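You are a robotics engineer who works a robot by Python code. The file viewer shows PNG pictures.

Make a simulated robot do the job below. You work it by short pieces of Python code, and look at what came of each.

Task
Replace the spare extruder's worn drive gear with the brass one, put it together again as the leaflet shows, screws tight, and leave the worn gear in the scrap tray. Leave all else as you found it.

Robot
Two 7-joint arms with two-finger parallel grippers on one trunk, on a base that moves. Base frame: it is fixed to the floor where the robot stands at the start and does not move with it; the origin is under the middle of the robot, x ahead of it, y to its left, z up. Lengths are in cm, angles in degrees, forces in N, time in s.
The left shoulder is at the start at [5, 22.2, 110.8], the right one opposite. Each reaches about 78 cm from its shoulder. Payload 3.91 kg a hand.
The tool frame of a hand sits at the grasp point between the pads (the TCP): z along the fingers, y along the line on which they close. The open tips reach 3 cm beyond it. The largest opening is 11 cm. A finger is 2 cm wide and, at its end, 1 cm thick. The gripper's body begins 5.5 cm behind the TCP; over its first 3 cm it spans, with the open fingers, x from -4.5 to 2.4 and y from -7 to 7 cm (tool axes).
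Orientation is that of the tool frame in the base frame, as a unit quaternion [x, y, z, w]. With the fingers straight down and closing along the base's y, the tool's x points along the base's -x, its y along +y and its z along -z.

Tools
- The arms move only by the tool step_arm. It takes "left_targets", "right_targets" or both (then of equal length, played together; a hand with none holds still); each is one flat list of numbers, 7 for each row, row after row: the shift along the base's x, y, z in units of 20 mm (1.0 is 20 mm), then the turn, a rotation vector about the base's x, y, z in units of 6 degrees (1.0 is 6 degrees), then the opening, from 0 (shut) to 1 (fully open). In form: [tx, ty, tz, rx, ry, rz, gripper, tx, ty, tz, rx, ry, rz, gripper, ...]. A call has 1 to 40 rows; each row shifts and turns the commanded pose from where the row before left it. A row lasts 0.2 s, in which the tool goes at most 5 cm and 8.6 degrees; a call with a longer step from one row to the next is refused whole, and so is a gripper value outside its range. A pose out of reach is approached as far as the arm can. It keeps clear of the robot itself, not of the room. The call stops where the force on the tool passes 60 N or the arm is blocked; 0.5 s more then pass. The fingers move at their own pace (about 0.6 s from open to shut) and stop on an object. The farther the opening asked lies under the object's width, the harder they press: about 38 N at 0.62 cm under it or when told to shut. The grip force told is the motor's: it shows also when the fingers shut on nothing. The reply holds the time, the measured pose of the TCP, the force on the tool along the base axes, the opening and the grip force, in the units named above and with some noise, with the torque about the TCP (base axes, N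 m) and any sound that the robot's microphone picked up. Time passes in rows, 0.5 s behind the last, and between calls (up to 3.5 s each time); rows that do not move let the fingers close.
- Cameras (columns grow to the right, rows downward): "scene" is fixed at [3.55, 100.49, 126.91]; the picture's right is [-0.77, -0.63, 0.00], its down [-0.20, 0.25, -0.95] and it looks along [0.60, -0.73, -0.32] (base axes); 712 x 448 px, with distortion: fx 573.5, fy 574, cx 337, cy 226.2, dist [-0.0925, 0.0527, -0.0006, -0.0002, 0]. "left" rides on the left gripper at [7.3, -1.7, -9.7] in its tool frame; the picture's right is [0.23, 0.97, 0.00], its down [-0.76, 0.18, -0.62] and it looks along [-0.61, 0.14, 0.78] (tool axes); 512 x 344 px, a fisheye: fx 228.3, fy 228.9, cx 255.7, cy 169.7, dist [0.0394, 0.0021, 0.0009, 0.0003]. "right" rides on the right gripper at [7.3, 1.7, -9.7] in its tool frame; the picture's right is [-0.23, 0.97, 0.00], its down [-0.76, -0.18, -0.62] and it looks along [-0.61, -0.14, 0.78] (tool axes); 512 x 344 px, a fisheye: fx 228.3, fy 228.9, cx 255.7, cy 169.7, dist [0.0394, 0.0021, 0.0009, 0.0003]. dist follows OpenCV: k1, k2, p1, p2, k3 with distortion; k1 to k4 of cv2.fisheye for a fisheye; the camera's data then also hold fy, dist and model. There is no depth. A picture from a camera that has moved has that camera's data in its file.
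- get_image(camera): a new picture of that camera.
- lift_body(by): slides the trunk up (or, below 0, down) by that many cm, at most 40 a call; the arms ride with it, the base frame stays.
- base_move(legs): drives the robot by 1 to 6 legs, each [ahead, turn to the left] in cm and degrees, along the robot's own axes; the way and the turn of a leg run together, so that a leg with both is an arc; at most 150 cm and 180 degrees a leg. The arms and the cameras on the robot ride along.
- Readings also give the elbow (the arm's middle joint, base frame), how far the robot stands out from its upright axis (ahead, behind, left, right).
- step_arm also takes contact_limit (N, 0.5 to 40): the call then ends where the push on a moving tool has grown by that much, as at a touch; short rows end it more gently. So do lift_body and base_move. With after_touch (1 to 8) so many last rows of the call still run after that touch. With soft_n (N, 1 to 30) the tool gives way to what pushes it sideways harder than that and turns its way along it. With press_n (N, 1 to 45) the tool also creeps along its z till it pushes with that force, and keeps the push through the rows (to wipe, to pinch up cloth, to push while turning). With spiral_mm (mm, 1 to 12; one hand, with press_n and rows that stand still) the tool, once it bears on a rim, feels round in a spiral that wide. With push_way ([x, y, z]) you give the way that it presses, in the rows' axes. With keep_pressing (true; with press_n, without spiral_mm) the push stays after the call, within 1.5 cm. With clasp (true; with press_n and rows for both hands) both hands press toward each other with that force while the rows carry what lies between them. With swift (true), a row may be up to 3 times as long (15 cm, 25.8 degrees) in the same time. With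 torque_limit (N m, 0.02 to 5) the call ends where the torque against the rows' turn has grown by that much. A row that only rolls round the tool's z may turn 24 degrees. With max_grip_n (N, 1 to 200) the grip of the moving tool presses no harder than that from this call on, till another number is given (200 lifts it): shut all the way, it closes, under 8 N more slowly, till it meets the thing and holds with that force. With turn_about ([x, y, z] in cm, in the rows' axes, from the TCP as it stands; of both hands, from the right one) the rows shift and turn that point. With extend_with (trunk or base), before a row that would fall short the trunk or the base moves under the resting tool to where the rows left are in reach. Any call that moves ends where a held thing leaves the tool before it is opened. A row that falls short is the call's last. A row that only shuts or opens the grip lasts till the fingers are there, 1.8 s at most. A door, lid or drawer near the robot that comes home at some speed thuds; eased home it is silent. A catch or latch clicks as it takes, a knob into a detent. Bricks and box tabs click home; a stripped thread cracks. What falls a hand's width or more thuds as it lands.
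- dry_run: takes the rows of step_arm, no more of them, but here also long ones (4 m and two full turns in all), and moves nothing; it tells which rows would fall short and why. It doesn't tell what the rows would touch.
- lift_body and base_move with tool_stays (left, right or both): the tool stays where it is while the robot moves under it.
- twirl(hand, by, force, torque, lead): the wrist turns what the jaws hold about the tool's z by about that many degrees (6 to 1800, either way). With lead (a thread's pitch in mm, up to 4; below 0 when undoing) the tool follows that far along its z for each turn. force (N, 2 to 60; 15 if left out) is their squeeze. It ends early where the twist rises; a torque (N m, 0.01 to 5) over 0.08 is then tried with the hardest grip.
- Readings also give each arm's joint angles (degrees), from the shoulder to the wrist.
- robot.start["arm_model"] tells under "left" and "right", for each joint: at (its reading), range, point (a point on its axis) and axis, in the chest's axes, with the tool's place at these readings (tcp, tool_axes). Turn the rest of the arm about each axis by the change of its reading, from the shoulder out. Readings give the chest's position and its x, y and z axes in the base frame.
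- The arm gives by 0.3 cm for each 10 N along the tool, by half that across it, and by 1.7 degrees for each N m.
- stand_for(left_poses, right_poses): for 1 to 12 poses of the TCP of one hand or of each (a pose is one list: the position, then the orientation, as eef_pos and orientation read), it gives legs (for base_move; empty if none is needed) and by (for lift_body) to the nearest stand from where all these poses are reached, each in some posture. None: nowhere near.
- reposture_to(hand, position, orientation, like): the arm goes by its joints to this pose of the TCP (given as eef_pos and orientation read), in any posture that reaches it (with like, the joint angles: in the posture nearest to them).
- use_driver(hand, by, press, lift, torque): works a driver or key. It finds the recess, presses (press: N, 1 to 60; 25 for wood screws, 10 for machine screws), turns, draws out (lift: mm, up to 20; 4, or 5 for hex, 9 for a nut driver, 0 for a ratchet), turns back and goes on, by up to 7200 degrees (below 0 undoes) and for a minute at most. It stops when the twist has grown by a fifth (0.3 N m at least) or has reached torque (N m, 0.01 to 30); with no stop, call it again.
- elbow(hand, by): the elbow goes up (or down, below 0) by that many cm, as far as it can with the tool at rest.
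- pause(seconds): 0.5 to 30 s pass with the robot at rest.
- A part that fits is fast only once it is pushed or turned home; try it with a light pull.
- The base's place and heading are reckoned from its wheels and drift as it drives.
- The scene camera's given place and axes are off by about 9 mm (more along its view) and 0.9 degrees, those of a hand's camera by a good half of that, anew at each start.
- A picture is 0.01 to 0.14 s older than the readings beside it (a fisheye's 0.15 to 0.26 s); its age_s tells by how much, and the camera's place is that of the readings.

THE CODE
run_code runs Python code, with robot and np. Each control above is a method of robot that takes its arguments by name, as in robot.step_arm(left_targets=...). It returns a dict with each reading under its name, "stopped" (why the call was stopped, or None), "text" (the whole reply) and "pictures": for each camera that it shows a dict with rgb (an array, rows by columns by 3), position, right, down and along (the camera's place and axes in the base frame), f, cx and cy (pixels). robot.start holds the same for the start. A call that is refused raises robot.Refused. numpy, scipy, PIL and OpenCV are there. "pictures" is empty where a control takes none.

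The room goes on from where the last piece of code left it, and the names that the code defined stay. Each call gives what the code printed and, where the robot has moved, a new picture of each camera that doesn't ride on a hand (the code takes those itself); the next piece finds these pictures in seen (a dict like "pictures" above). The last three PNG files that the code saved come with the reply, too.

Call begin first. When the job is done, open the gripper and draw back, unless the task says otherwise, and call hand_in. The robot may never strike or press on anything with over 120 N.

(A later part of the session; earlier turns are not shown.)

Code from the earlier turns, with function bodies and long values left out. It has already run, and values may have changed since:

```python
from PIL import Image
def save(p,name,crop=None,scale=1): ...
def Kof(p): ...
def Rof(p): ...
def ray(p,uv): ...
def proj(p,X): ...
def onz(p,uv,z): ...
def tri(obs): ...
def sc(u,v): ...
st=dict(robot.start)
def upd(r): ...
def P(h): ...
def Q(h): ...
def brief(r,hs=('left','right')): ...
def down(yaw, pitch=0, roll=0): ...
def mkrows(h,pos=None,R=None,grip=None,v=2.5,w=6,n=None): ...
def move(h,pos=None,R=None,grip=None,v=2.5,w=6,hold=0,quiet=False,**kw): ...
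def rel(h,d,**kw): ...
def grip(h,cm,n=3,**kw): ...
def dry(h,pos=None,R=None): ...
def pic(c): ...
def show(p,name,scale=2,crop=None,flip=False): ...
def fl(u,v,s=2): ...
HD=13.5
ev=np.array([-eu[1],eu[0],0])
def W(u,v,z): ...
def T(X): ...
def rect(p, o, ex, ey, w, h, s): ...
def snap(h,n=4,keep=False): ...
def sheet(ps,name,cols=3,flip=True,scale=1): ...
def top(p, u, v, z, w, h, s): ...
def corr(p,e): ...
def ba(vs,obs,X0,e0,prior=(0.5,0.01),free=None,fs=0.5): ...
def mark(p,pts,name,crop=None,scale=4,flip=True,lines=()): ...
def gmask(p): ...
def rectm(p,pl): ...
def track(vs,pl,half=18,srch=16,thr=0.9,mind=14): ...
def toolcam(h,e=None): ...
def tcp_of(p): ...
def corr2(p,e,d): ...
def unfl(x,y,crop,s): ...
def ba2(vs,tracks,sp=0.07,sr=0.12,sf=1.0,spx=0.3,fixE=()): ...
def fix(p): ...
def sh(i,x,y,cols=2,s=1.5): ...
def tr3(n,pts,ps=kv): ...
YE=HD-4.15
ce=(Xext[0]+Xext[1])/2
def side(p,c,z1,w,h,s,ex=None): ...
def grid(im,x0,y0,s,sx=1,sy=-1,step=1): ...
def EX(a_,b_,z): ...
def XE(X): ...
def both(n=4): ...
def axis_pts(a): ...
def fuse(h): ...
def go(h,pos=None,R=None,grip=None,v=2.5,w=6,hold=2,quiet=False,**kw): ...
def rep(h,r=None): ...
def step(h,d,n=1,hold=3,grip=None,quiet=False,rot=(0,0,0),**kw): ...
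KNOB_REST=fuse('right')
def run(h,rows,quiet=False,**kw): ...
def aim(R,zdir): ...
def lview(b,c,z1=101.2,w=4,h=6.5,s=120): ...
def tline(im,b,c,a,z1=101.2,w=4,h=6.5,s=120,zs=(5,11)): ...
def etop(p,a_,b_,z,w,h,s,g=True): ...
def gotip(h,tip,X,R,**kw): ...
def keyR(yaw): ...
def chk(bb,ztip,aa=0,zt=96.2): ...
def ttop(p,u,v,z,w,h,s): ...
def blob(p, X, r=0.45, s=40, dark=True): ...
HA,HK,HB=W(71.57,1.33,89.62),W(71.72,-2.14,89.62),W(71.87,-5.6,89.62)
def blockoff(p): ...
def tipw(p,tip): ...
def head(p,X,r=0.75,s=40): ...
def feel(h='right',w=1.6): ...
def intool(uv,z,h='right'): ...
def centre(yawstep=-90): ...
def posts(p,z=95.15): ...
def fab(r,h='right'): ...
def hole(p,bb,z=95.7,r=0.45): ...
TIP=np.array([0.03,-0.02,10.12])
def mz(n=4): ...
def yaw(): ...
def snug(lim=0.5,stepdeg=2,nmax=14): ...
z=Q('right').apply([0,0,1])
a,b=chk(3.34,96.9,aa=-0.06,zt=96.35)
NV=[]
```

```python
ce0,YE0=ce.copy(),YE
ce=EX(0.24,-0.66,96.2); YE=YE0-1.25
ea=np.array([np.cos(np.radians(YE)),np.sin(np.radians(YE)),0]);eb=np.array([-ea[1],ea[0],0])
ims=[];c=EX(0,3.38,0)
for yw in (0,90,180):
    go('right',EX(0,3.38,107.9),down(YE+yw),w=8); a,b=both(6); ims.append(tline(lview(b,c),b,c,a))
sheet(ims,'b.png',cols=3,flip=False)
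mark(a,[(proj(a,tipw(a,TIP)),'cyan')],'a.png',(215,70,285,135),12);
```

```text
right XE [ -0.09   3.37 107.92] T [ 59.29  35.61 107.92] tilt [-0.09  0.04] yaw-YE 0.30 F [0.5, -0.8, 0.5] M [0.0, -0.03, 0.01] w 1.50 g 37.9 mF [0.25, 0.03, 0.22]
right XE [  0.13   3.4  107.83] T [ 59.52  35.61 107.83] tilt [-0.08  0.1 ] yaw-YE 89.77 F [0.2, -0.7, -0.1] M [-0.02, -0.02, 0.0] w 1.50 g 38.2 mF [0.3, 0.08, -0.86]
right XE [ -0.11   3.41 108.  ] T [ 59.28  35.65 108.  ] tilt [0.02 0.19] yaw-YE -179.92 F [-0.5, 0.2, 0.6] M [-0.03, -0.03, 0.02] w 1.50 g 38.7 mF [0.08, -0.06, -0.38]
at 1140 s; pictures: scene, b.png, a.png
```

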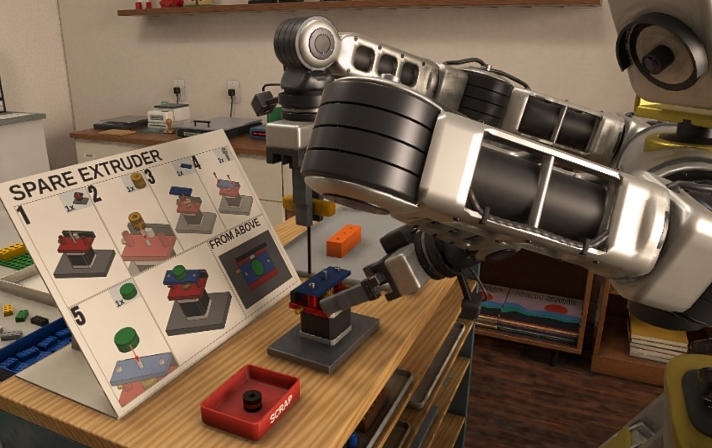

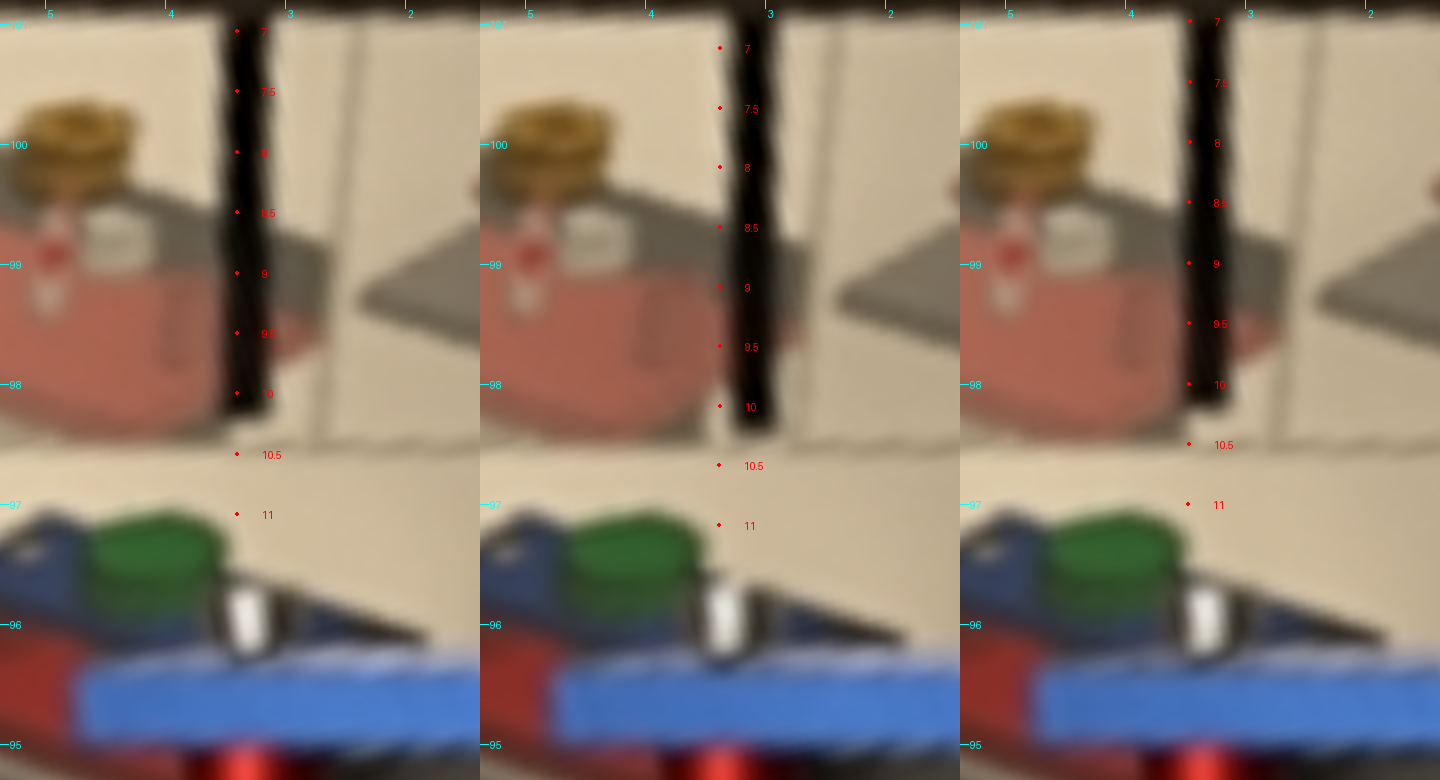

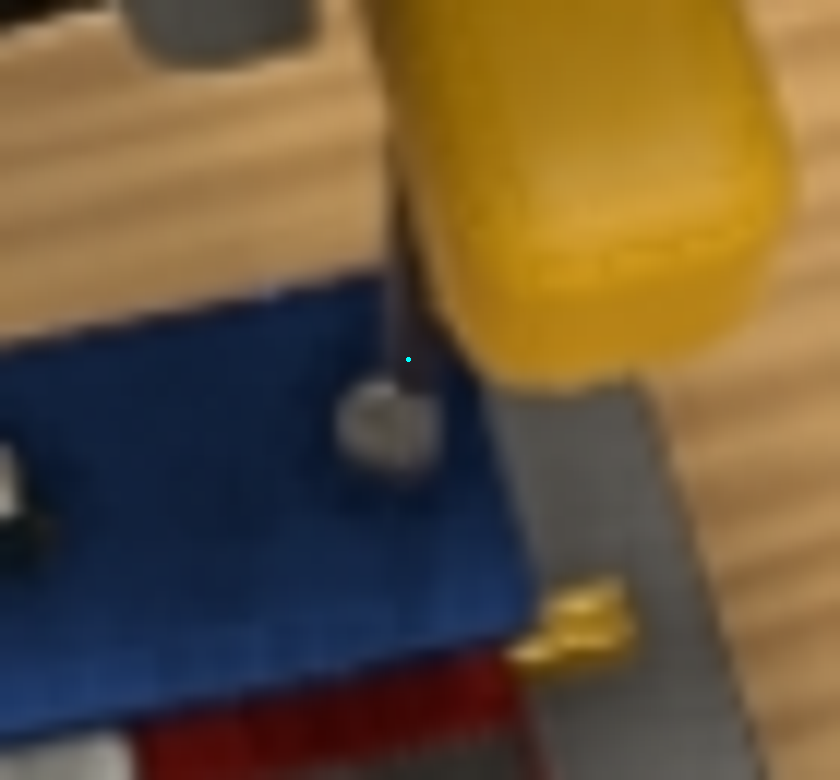

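```python
TIP=np.array([0.19,0.0,10.2])
gotip('right',TIP,EX(0,3.36,97.6),down(YE+90),v=0.5,w=8,quiet=True)
gotip('right',TIP,EX(0,3.36,96.9),down(YE+90),v=0.5)
a,b=chk(3.38,96.9,aa=0,zt=96.35)
```

```text
right XE [  0.11   3.47 107.09] T [ 59.5   35.68 107.09] tilt [-0.15  0.25] yaw-YE 89.82 F [0.6, -0.7, -0.3] M [-0.01, -0.03, -0.01] w 1.50 g 38.1 mF [-0.2, -0.13, -0.57]
at 1144 s; pictures: scene, a.png
```

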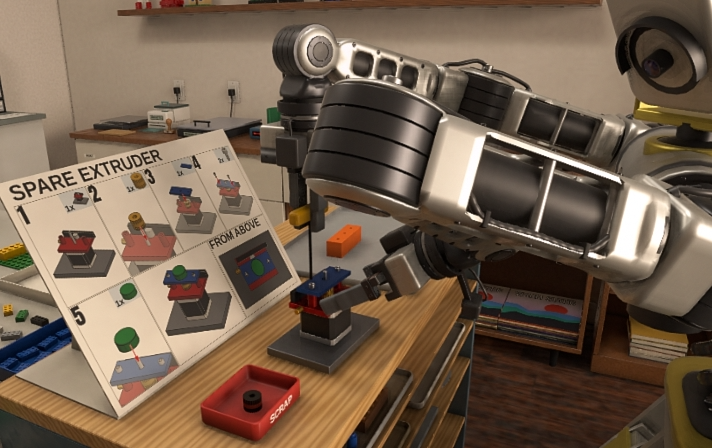

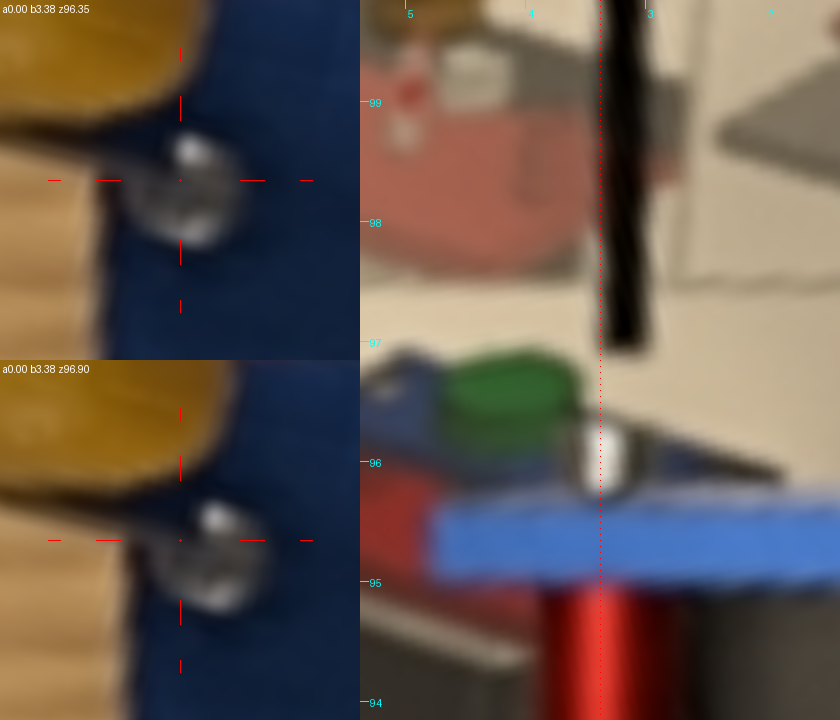

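```python
step('right',-ea*0.16+eb*0.07)
r=upd(robot.use_driver(hand='right',by=1080,press=10,lift=5)); rep('right',r); print(r['time_s'],st['right_joint angles'])
r=upd(robot.pause(seconds=0.5))
a,b=both(6); Image.fromarray(grid(side(b,ce,98.5,10,5,120),-5,98.5,120)).save('b.png')
```

```text
right XE [ -0.02   3.44 107.16] T [ 59.38  35.66 107.16] tilt [-0.16  0.33] yaw-YE 89.90 F [0.0, -0.2, 0.1] M [-0.02, -0.01, -0.03] w 1.50 g 38.3 mF [0.11, 0.26, -0.38]
right XE [ -0.04   3.39 106.11] T [ 59.35  35.62 106.11] tilt [0.39 1.07] yaw-YE 70.14 F [-0.1, -0.5, 0.3] M [0.0, 0.0, -0.02] w 1.50 g 38.5
   >> turned: 725.0 | stopped: the twist has grown
1205.1 [100.8, -17.6, -68.9, 43.1, 84.1, -108.5, -2.5]
at 1206 s; pictures: scene, b.png
```

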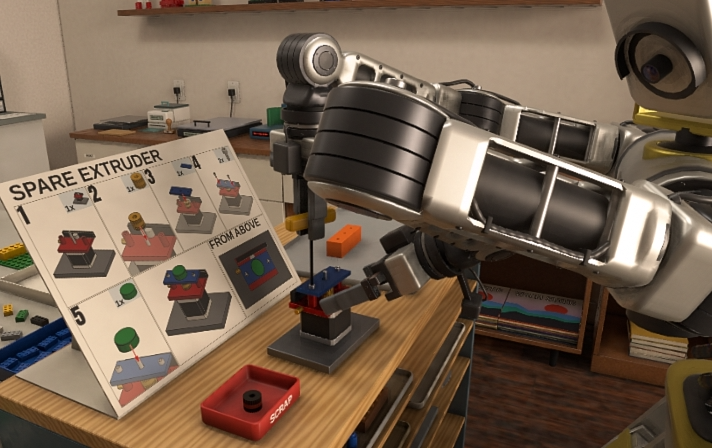

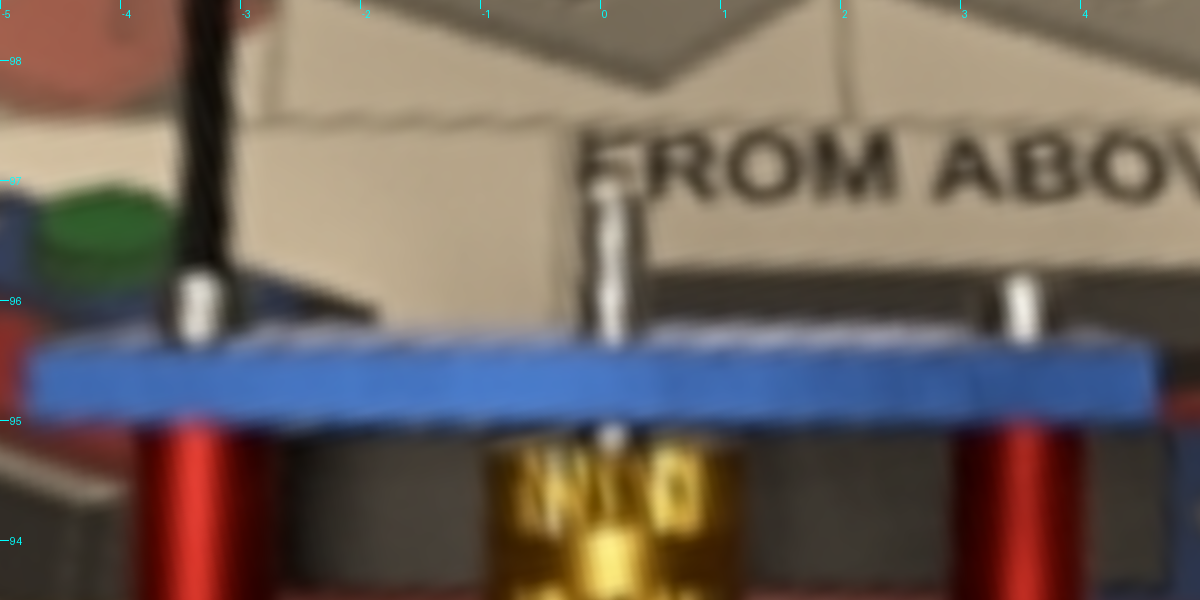

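```python
step('right',[0,0,-0.12],hold=3)
snug(0.55,1.0,22)
def unwind():
    z=Q('right').apply([0,0,1])
    for i in range(14):
        m,r=mz(3)
        if abs(m)<0.04: break
        step('right',[0,0,0],rot=-z*np.sign(m)*(1.5 if abs(m)>.25 else 1.0),hold=2,quiet=True)
    print('unwound',i,round(m,3),round(yaw(),1),fab(r))
unwind()
```

```text
right XE [ -0.05   3.41 106.11] T [ 59.34  35.64 106.11] tilt [0.42 1.04] yaw-YE 70.12 F [-0.3, -0.7, 2.4] M [0.03, -0.03, -0.01] w 1.50 g 37.5 mF [0.27, 0.19, 2.52]
start 0.01 70.1 [0.19 0.56 2.92]
0 -0.007 69.1 [0.49 0.4  2.99] 1.5 []
1 0.04 68.3 [0.65 0.3  3.64] 1.5 []
2 0.13 67.4 [0.79 0.41 3.46] 1.5 []
3 0.277 66.5 [1.12 0.62 3.81] 1.5 []
4 0.257 65.5 [1.26 0.81 3.3 ] 1.5 []
5 0.203 64.4 [1.44 0.32 3.55] 1.5 []
6 0.237 63.4 [1.05 0.8  3.16] 1.5 []
7 0.26 62.6 [1.31 0.15 3.82] 1.5 []
8 0.223 61.6 [1.32 0.67 3.64] 1.5 []
9 0.24 60.6 [0.73 1.49 3.25] 1.5 []
10 0.243 59.5 [0.92 1.12 3.14] 1.5 []
11 0.253 58.5 [0.4  0.16 2.89] 1.5 []
12 0.26 57.5 [0.45 0.95 3.37] 1.5 []
13 0.223 56.4 [0.88 0.35 3.16] 1.5 []
14 0.257 55.6 [0.84 0.64 5.44] 1.5 []
15 0.283 54.5 [1.2  1.2  5.88] 1.5 []
16 0.29 53.7 [1.57 0.22 5.41] 1.5 []
17 0.277 52.7 [1.41 0.77 5.38] 1.5 []
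18 0.263 51.5 [0.65 0.46 3.28] 1.5 []
19 0.22 50.5 [0.55 1.03 3.46] 1.5 []
20 0.247 49.5 [1.16 0.96 3.2 ] 1.5 []
21 0.23 48.5 [2.16 1.85 3.5 ] 1.5 []
unwound 2 0.0 50.1 [ 0.5  -0.09  4.82]
at 1263 s; pictures: scene
```

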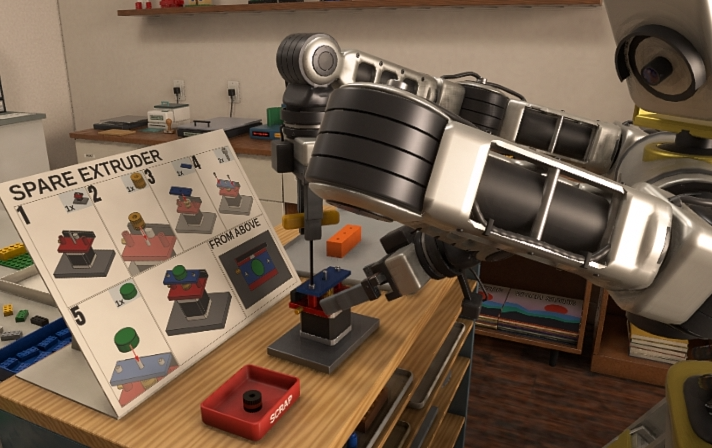

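```python
a,b=both(8); Image.fromarray(grid(side(b,ce,98.5,10,5,120),-5,98.5,120)).save('b.png')
Image.fromarray(etop(a,0,0,95.7,12,7,100)).save('a.png')
```

```text
at 1263 s; pictures: b.png, a.png
```

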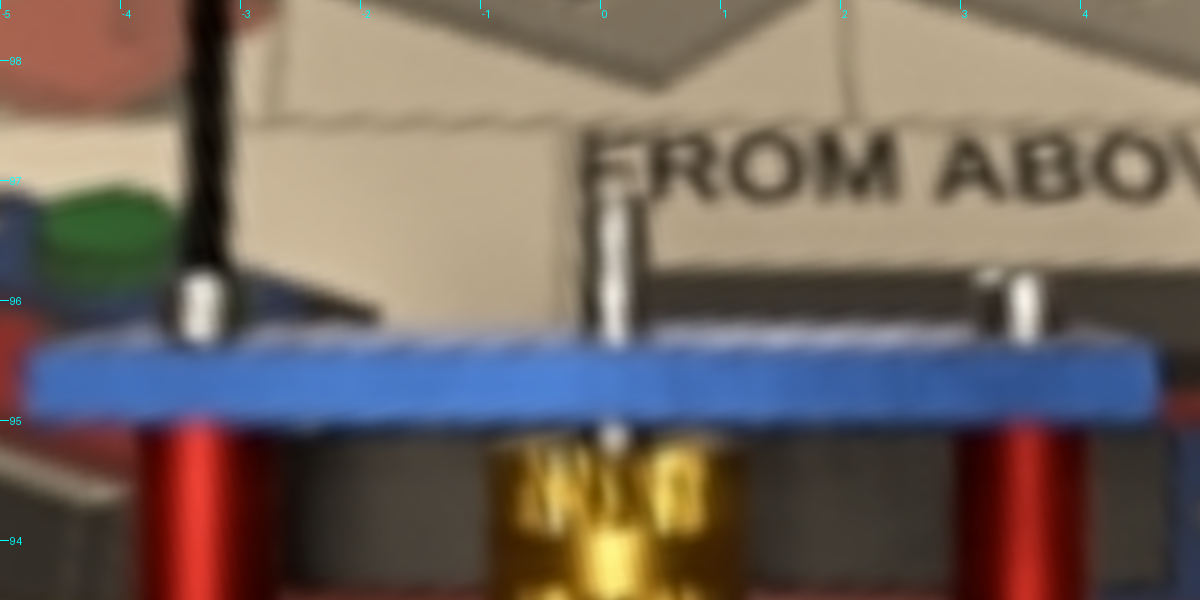

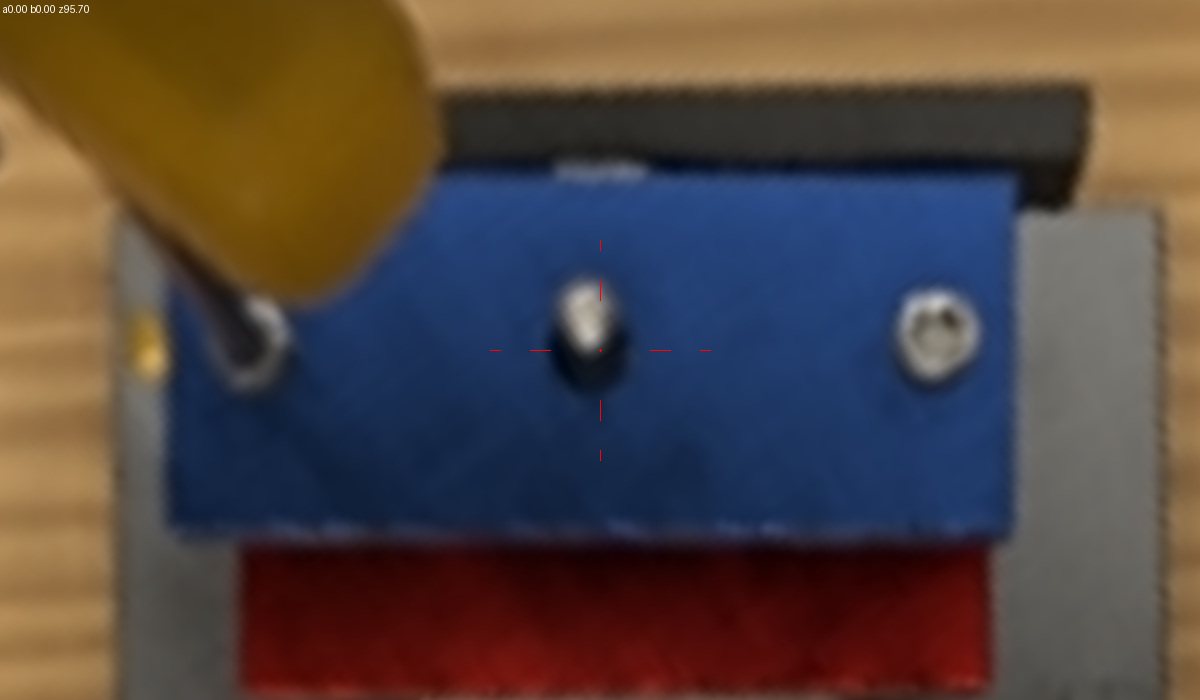

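```python
def snug2(lim=0.5,stepdeg=1.25,nmax=40):
    out=[]
    for i in range(nmax):
        z=Q('right').apply([0,0,1]); tp=Q('right').apply(TIP)
        r=step('right',[0,0,0],rot=z*stepdeg,hold=2,quiet=True,turn_about=[float(x) for x in tp])
        m=st['right_moment'][2]; out.append((round(yaw(),1),m))
        h=[l for l in r['text'].split('\n') if 'heard' in l]
        if h: print(h); break
        if m>lim: break
    print(out); print(fab(r),st['right_width'])
snug2()
```

```text
[(np.float64(49.2), 0.09), (np.float64(48.2), 0.28), (np.float64(46.9), 0.31), (np.float64(45.8), 0.33), (np.float64(44.3), 0.29), (np.float64(43.3), 0.34), (np.float64(41.9), 0.29), (np.float64(40.9), 0.32), (np.float64(39.5), 0.3), (np.float64(38.2), 0.32), (np.float64(36.9), 0.33), (np.float64(35.9), 0.37), (np.float64(34.4), 0.35), (np.float64(33.1), 0.26), (np.float64(32.3), 0.33), (np.float64(30.9), 0.41), (np.float64(29.4), 0.33), (np.float64(28.4), 0.41), (np.float64(27.1), 0.39), (np.float64(25.7), 0.31), (np.float64(24.8), 0.39), (np.float64(23.4), 0.41), (np.float64(22.1), 0.37), (np.float64(20.8), 0.32), (np.float64(19.4), 0.41), (np.float64(18.3), 0.44), (np.float64(17.0), 0.4), (np.float64(15.9), 0.42), (np.float64(14.5), 0.35), (np.float64(13.3), 0.38), (np.float64(12.0), 0.39), (np.float64(10.9), 0.4), (np.float64(9.5), 0.35), (np.float64(8.3), 0.39), (np.float64(7.1), 0.38), (np.float64(6.1), 0.58)]
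[2.88 2.22 5.2 ] 1.5
at 1289 s; pictures: scene
```

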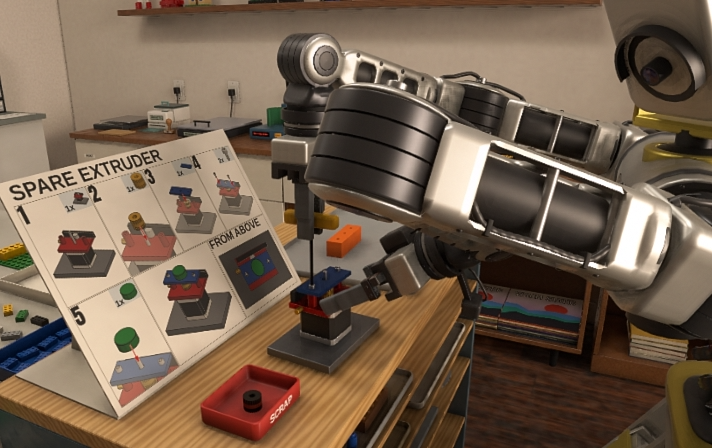

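```python
print(mz(3)[0])
snug2(0.66,0.5,3); print(mz(3)[0])
unwind()
def pullout():
    r=step('right',[0,0,0.15],hold=3)
    r=step('right',[0,0,1.0],n=10,contact_limit=4)
    return not r['stopped']
print(pullout())
```

```text
0.5566666666666668
[(np.float64(5.8), 0.67)]
[2.52 1.97 5.43] 1.51
0.6333333333333333
unwound 3 0.023 8.5 [0.03 0.32 3.52]
right XE [  0.14   3.2  106.02] T [ 59.51  35.41 106.02] tilt [0.25 1.23] yaw-YE 8.49 F [-0.1, -0.3, -0.7] M [0.03, -0.01, 0.02] w 1.50 g 38.2 mF [0.0, 0.15, 0.8]
   [stopped] stopped in row 3 (right hand): the force on the tool changed by as much as was asked; the commanded pose now l
right XE [  0.11   3.21 106.02] T [ 59.48  35.43 106.02] tilt [0.23 1.15] yaw-YE 8.48 F [-0.2, -0.6, -0.8] M [0.0, 0.0, 0.05] w 1.50 g 37.9
   >> stopped in row 3 (right hand): the force on the tool changed by as much as was asked; the commanded pose now lies on the row's line, as far along as the tool got
False
at 1303 s; pictures: scene
```

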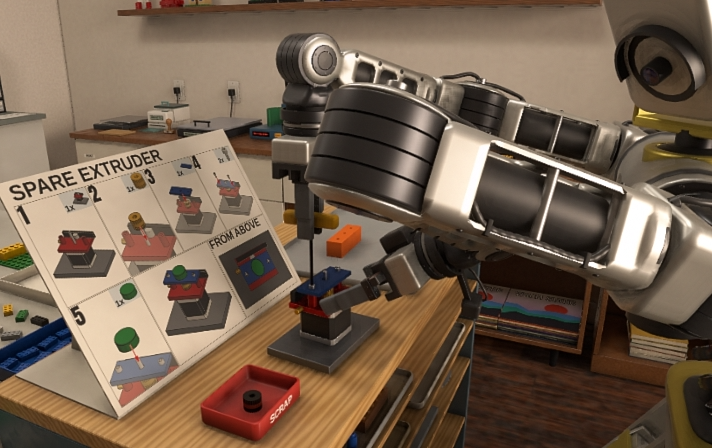

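```python
for k in range(4):
    z=Q('right').apply([0,0,1])
    step('right',[0,0,0],rot=-z*1.0,hold=2,quiet=True); print(mz(3)[0])
    r=step('right',[0,0,1.0],n=10,contact_limit=4)
    if not r['stopped']: break
```

```text
-0.006666666666666665
right XE [  0.1    3.3  107.02] T [ 59.48  35.52 107.02] tilt [0.17 1.12] yaw-YE 9.50 F [0.9, 0.4, 0.0] M [0.0, 0.03, 0.02] w 1.50 g 37.4 mF [0.16, 0.06, -0.03]
at 1308 s; pictures: scene
```

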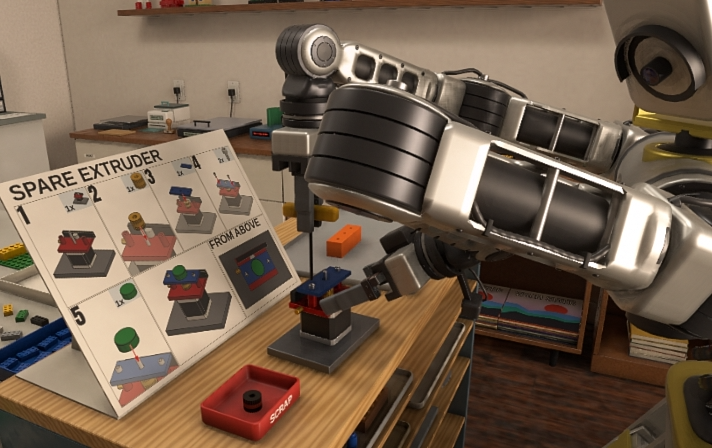

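```python
step('right',[0,0,1.7],n=3,contact_limit=5,quiet=True)
gotip('right',TIP,EX(-0.02,-3.40,98.4),down(YE+78),v=1,w=8,quiet=True)
gotip('right',TIP,EX(-0.02,-3.40,96.75),down(YE+78),v=0.5)
a,b=chk(-3.38,96.75,aa=0,zt=96.2); print(XE(tipw(a,TIP)))
```

```text
right XE [ -0.08  -3.15 106.84] T [ 58.69  29.12 106.84] tilt [0.1  0.13] yaw-YE 78.00 F [0.8, 0.2, 0.1] M [-0.02, 0.02, 0.0] w 1.50 g 37.4 mF [-0.48, -0.27, -0.65]
[-0.11 -3.31 96.64]
at 1313 s; pictures: scene, a.png
```

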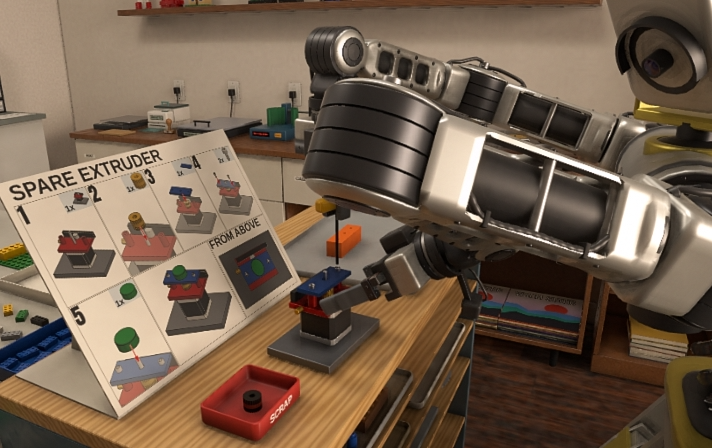

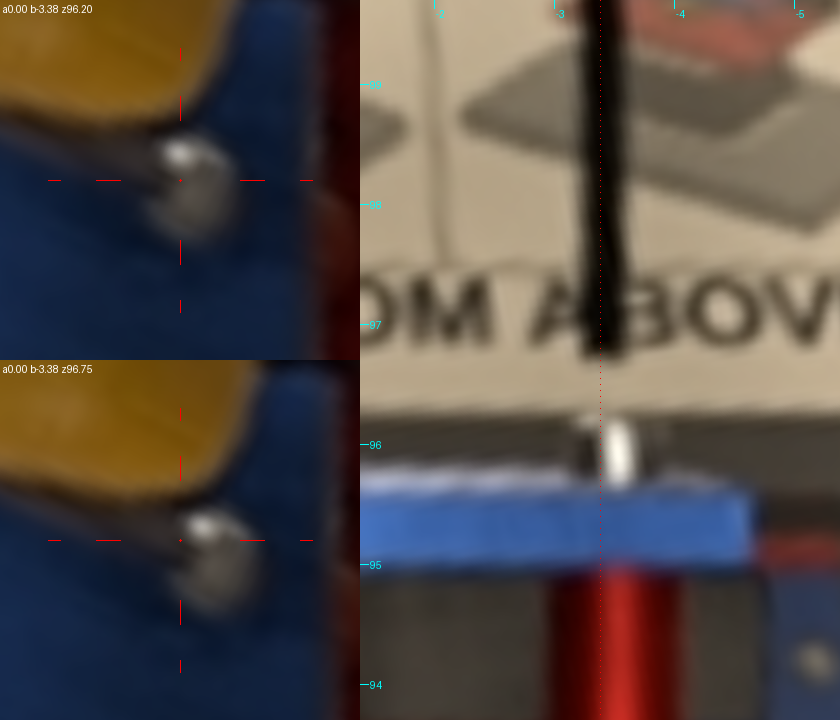

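```python
step('right',-eb*0.12+ea*0.02,quiet=True)
r=step('right',[0,0,-1.0],n=12,hold=0,contact_limit=3)
r=step('right',[0,0,-0.1],hold=3)
a,b=chk(-3.38,96.2,aa=0,zt=96.2); print(XE(tipw(a,TIP)))
```

```text
[stopped] stopped in row 11 (right hand): the force on the tool changed by as much as was asked; the commanded pose now 
right XE [ -0.05  -3.34 106.24] T [ 58.71  28.92 106.24] tilt [0.16 0.13] yaw-YE 78.02 F [-0.4, 0.4, 0.1] M [0.0, -0.02, 0.04] w 1.50 g 38.4
   >> stopped in row 11 (right hand): the force on the tool changed by as much as was asked; the commanded pose now lies on the row's line, as far along as the tool got
right XE [ -0.05  -3.27 106.18] T [ 58.71  28.99 106.18] tilt [ 0.32 -0.06] yaw-YE 77.97 F [1.7, -1.0, 3.0] M [-0.15, -0.12, 0.01] w 1.50 g 37.8 mF [0.68, -0.77, 1.98]
[-0.03 -3.47 95.98]
at 1318 s; pictures: scene, a.png
```

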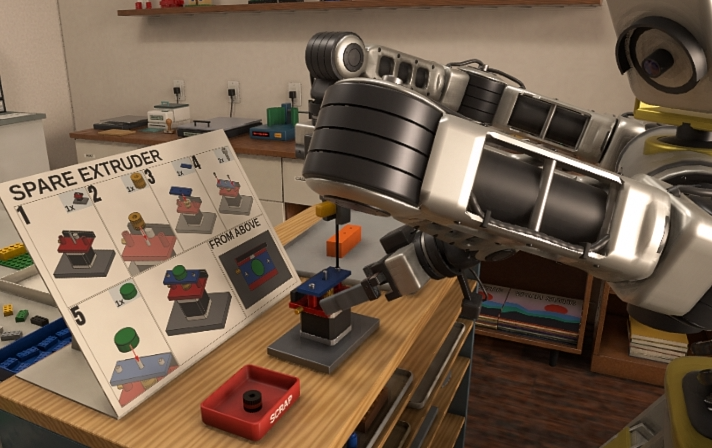

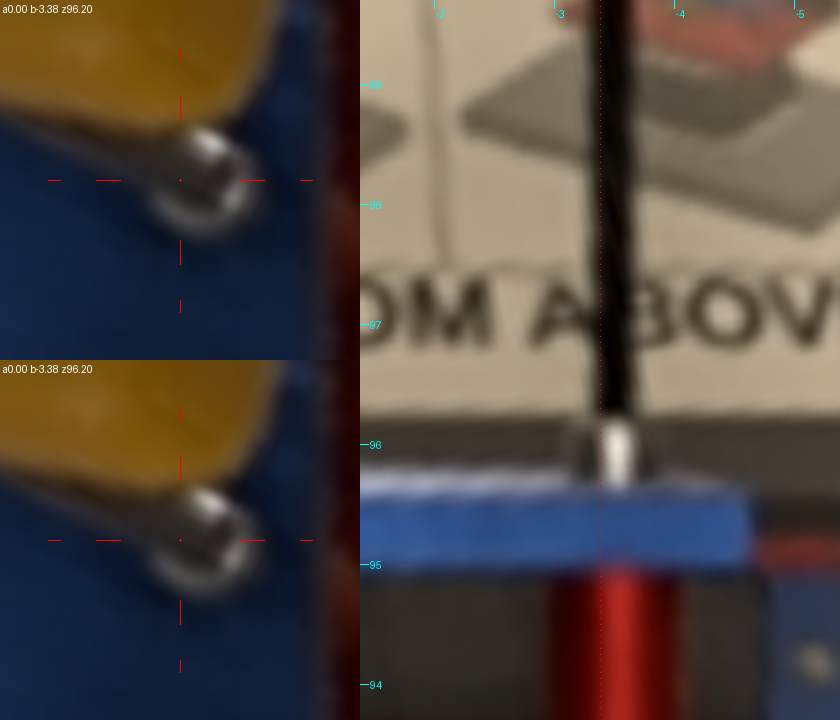

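```python
step('right',np.array([0.05,-0.05,-0.1]),hold=3)
snug2(0.52,1.0,40); print(mz(3)[0])
```

```text
right XE [ -0.1   -3.29 106.22] T [ 58.67  28.98 106.22] tilt [ 0.19 -0.03] yaw-YE 77.99 F [-0.7, -1.1, 3.9] M [-0.1, -0.06, 0.0] w 1.50 g 37.9 mF [0.44, -0.77, 3.93]
[(np.float64(77.2), 0.05), (np.float64(76.2), 0.23), (np.float64(75.8), 0.35), (np.float64(75.0), 0.5), (np.float64(74.4), 0.64)]
[-0.1  -0.47  4.33] 1.5
0.64
at 1323 s; pictures: scene
```

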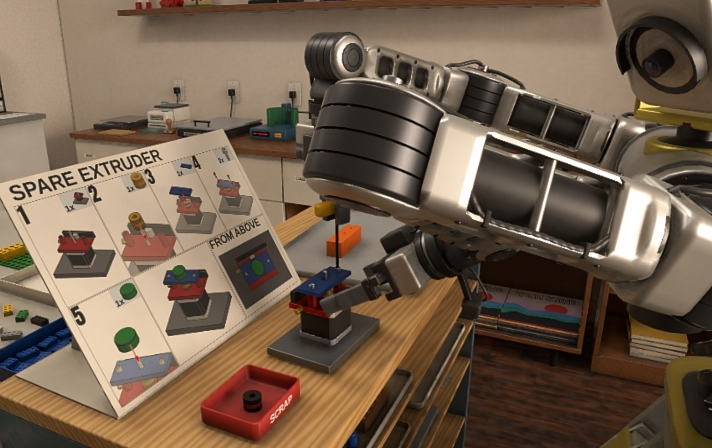

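```python
unwind()
step('right',[0,0,0.15],hold=2,quiet=True)
ok=False
for k in range(4):
    z=Q('right').apply([0,0,1])
    step('right',[0,0,0],rot=-z*(0.7 if k==0 else 1.0),hold=2,quiet=True); print(mz(3)[0])
    r=step('right',[0,0,1.0],n=10,contact_limit=4)
    if not r['stopped']: ok=True;break
if ok:
    step('right',[0,0,3],n=3,contact_limit=5,quiet=True)
    gotip('right',TIP,W(71.65,-2.17,99),down(HD+2),v=3,w=8,quiet=True)
    gotip('right',TIP,W(71.65,-2.17,92),down(HD+2),v=2)
    a=fix(snap('right',8)); X,dd=blob(a,W(71.65,-2.17,89.62),r=0.42); print(T(X),T(blob(a,HA)[0]),T(tipw(a,TIP)))
    mark(a,[(proj(a,tipw(a,TIP)),'cyan'),(proj(a,X),'lime')],'a.png',(215,70,285,135),12)
```

```text
unwound 4 0.0 77.9 [-0.55  1.03  2.37]
0.0
   [stopped] stopped in row 4 (right hand): the force on the tool changed by as much as was asked; the commanded pose now l
right XE [  0.03  -3.2  106.35] T [ 58.8   29.05 106.35] tilt [-0.18 -0.06] yaw-YE 78.41 F [0.6, -0.1, -0.2] M [-0.02, -0.01, 0.02] w 1.50 g 37.9
   >> stopped in row 4 (right hand): the force on the tool changed by as much as was asked; the commanded pose now lies on the row's line, as far along as the tool got
-0.01
right XE [  0.12  -3.23 107.2 ] T [ 58.88  29.01 107.2 ] tilt [-0.1  -0.11] yaw-YE 79.39 F [0.8, 0.4, 0.0] M [0.01, 0.0, 0.01] w 1.50 g 37.9 mF [0.15, -0.35, -0.38]
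right XE [ 16.   -33.08 102.27] T [ 71.88  -2.19 102.27] tilt [0.2  0.37] yaw-YE 7.60 F [0.7, -0.6, -0.2] M [0.01, 0.01, 0.02] w 1.50 g 38.5 mF [-0.08, 0.14, -0.54]
[71.61 -2.05 89.62] [71.46  1.43 89.62] [71.74 -2.14 92.07]
at 1349 s; pictures: scene, a.png
```

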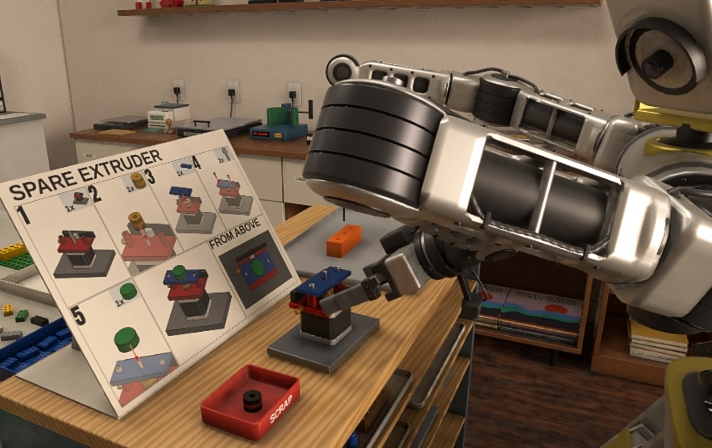

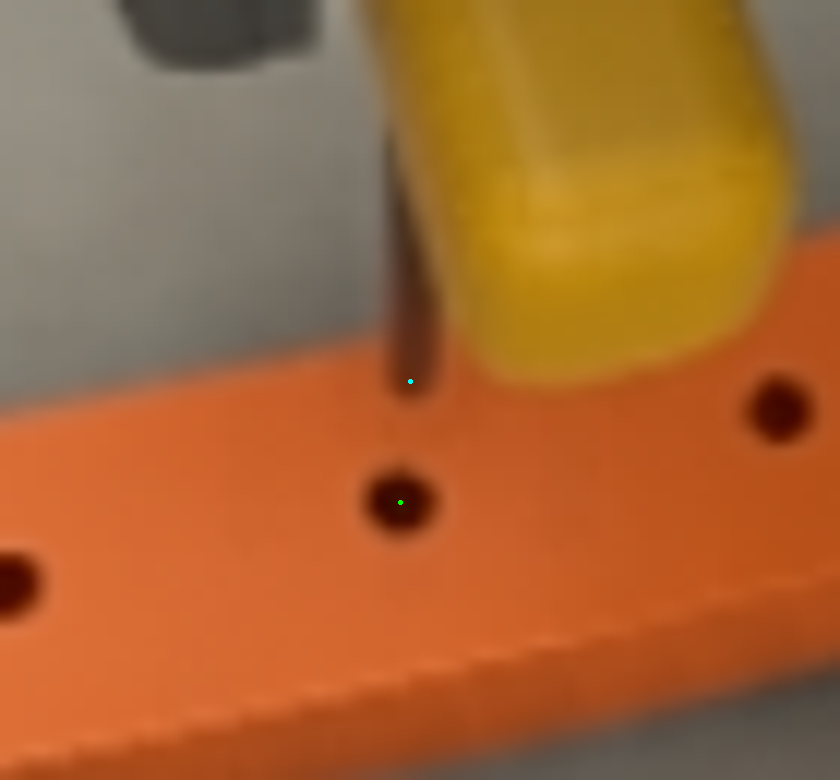

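```python
d=X-tipw(a,TIP)+ev*0.02; d[2]=-1.9; step('right',d,n=4)
r=step('right',[0,0,-1.4],n=10,contact_limit=2.5)
if not r['stopped']: r=step('right',[0,0,-2.5],n=16,hold=0,contact_limit=2.5)
```

```text
right XE [ 15.83 -32.94 100.46] T [ 71.73  -2.04 100.46] tilt [0.23 0.33] yaw-YE 7.64 F [0.1, 1.6, -0.1] M [-0.03, -0.01, -0.01] w 1.50 g 38.4 mF [0.08, -0.04, -0.49]
right XE [ 15.86 -32.98  99.01] T [71.76 -2.08 99.01] tilt [ 0.21 -0.05] yaw-YE 7.49 F [1.1, -2.0, 0.3] M [-0.15, -0.05, 0.01] w 1.50 g 38.5 mF [0.2, -1.36, -0.11]
   [stopped] stopped in row 16 (right hand): the force on the tool changed by as much as was asked; the commanded pose now 
right XE [ 15.95 -33.04  96.69] T [71.84 -2.15 96.69] tilt [0.28 0.16] yaw-YE 7.56 F [-0.4, -0.5, 0.4] M [-0.01, 0.03, 0.02] w 1.50 g 38.2
   >> stopped in row 16 (right hand): the force on the tool changed by as much as was asked; the commanded pose now lies on the row's line, as far along as the tool got
at 1357 s; pictures: scene
```

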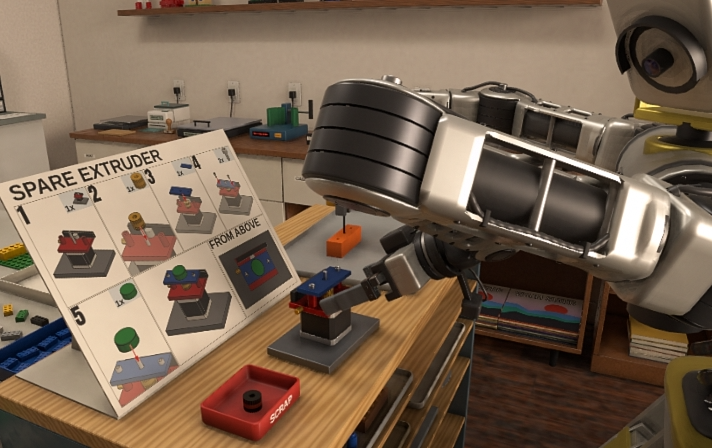

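```python
step('right',[0,0,0],grip=2.0/11,hold=3,quiet=True)
step('right',[0,0,0],grip=3.4/11,hold=2,quiet=True)
step('right',[0,0,7],n=5)
a=fix(snap('right')); show(a,'b.png',flip=True,scale=1.5)
kp=T(KNOB_REST[0])
go('right',W(kp[0],kp[1],103.5),down(YE0+90),grip=4.8/11,w=8,quiet=True)
go('right',W(kp[0],kp[1],92),down(YE0+90),v=2)
a=fix(snap('right',8))
Image.fromarray(ttop(a,kp[0],kp[1],87.62,6,6,120)).save('a.png')
```

```text
right XE [ 15.76 -33.05 103.63] T [ 71.65  -2.15 103.63] tilt [0.3  0.15] yaw-YE 7.66 F [0.0, -0.4, -0.2] M [-0.02, 0.0, -0.04] w 3.39 g 0.1 mF [-0.06, 0.08, -0.35]
right XE [  4.98 -44.21  91.93] T [ 59.87 -12.24  91.93] tilt [-0.23  0.  ] yaw-YE 91.20 F [0.3, -0.7, 0.2] M [-0.02, 0.01, 0.02] w 4.81 g 0.1 mF [0.0, -0.01, -0.22]
at 1366 s; pictures: scene, b.png, a.png
```

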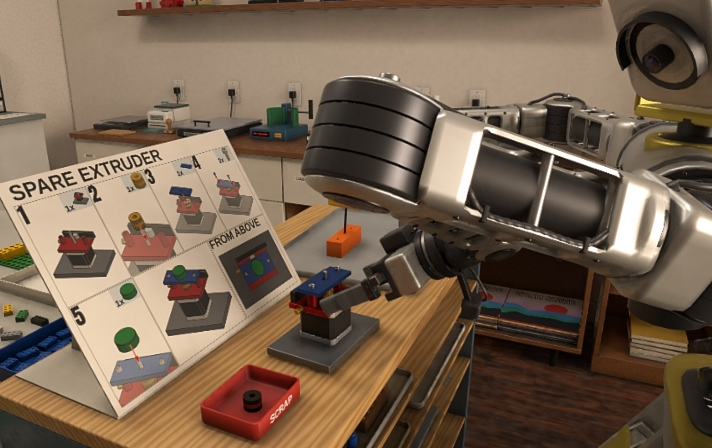

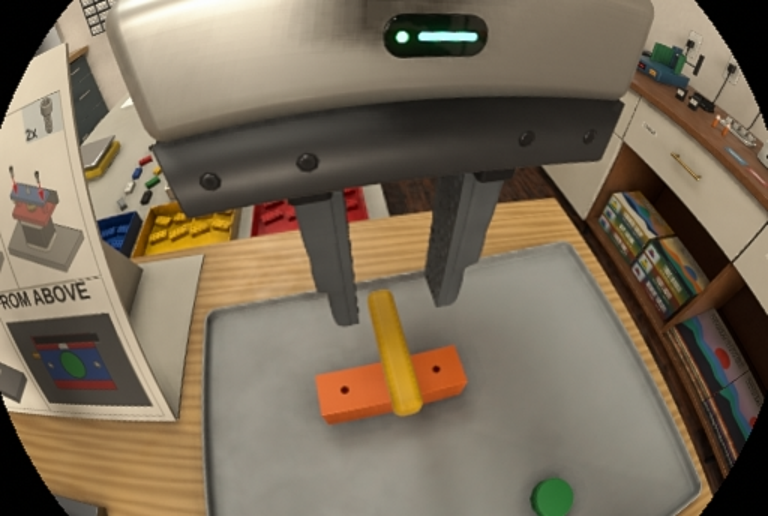

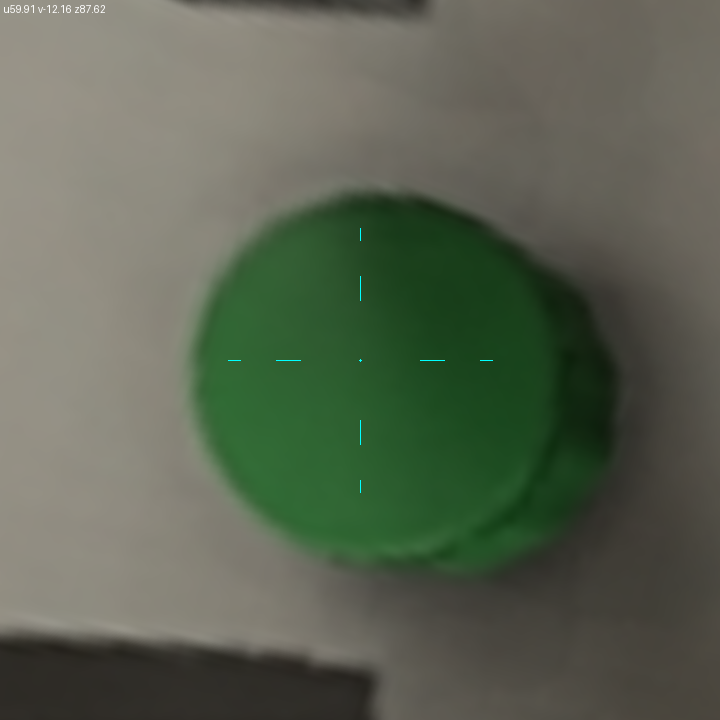

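```python
step('right',W(-0.07,-0.03,-2.42),n=6,contact_limit=3)
F=feel()
step('right',[0,0,14],n=7,quiet=True)
go('right',EX(0,-0.03,104),down(YE+90),v=3,quiet=True)
go('right',EX(-0.02,-0.03,100.7),down(YE+90),v=1)
a1,b1=both(6)
go('right',None,down(YE),w=8)
a2,b2=both(6)
sheet([tline(lview(b,ce,z1=100.2,w=6,h=5.5),b,ce,a,z1=100.2,w=6,zs=(2,5)) for a,b in((a1,b1),(a2,b2))],'b.png',cols=2,flip=False)
sheet([etop(a2,0,0,a2['tcp'][2]-1.87,10,5,100),etop(a2,0,0,96.2,10,5,100)],'a.png',cols=1,flip=False)
```

```text
right XE [  4.8  -44.21  89.58] T [ 59.69 -12.22  89.58] tilt [-0.23  0.07] yaw-YE 91.18 F [0.0, 0.8, 0.0] M [-0.02, -0.04, 0.0] w 4.81 g 0.0 mF [0.08, 0.35, 0.13]
   F a,b,z [-0.02  0.21 -0.11] w 3.05 M [-0.04, -0.02, 0.0]
right XE [ -0.1   -0.08 100.78] T [ 58.96  32.17 100.78] tilt [-0.25 -0.27] yaw-YE 90.13 F [0.1, -0.4, -0.1] M [0.0, 0.01, 0.04] w 3.05 g 37.8 mF [-0.25, -0.39, -0.01]
right XE [ -0.08   0.13 100.64] T [ 59.    32.38 100.64] tilt [ 0.02 -0.02] yaw-YE -0.12 F [0.5, -0.7, 0.4] M [-0.03, 0.01, -0.03] w 3.05 g 38.1 mF [0.06, 0.02, -0.28]
at 1381 s; pictures: scene, b.png, a.png
```

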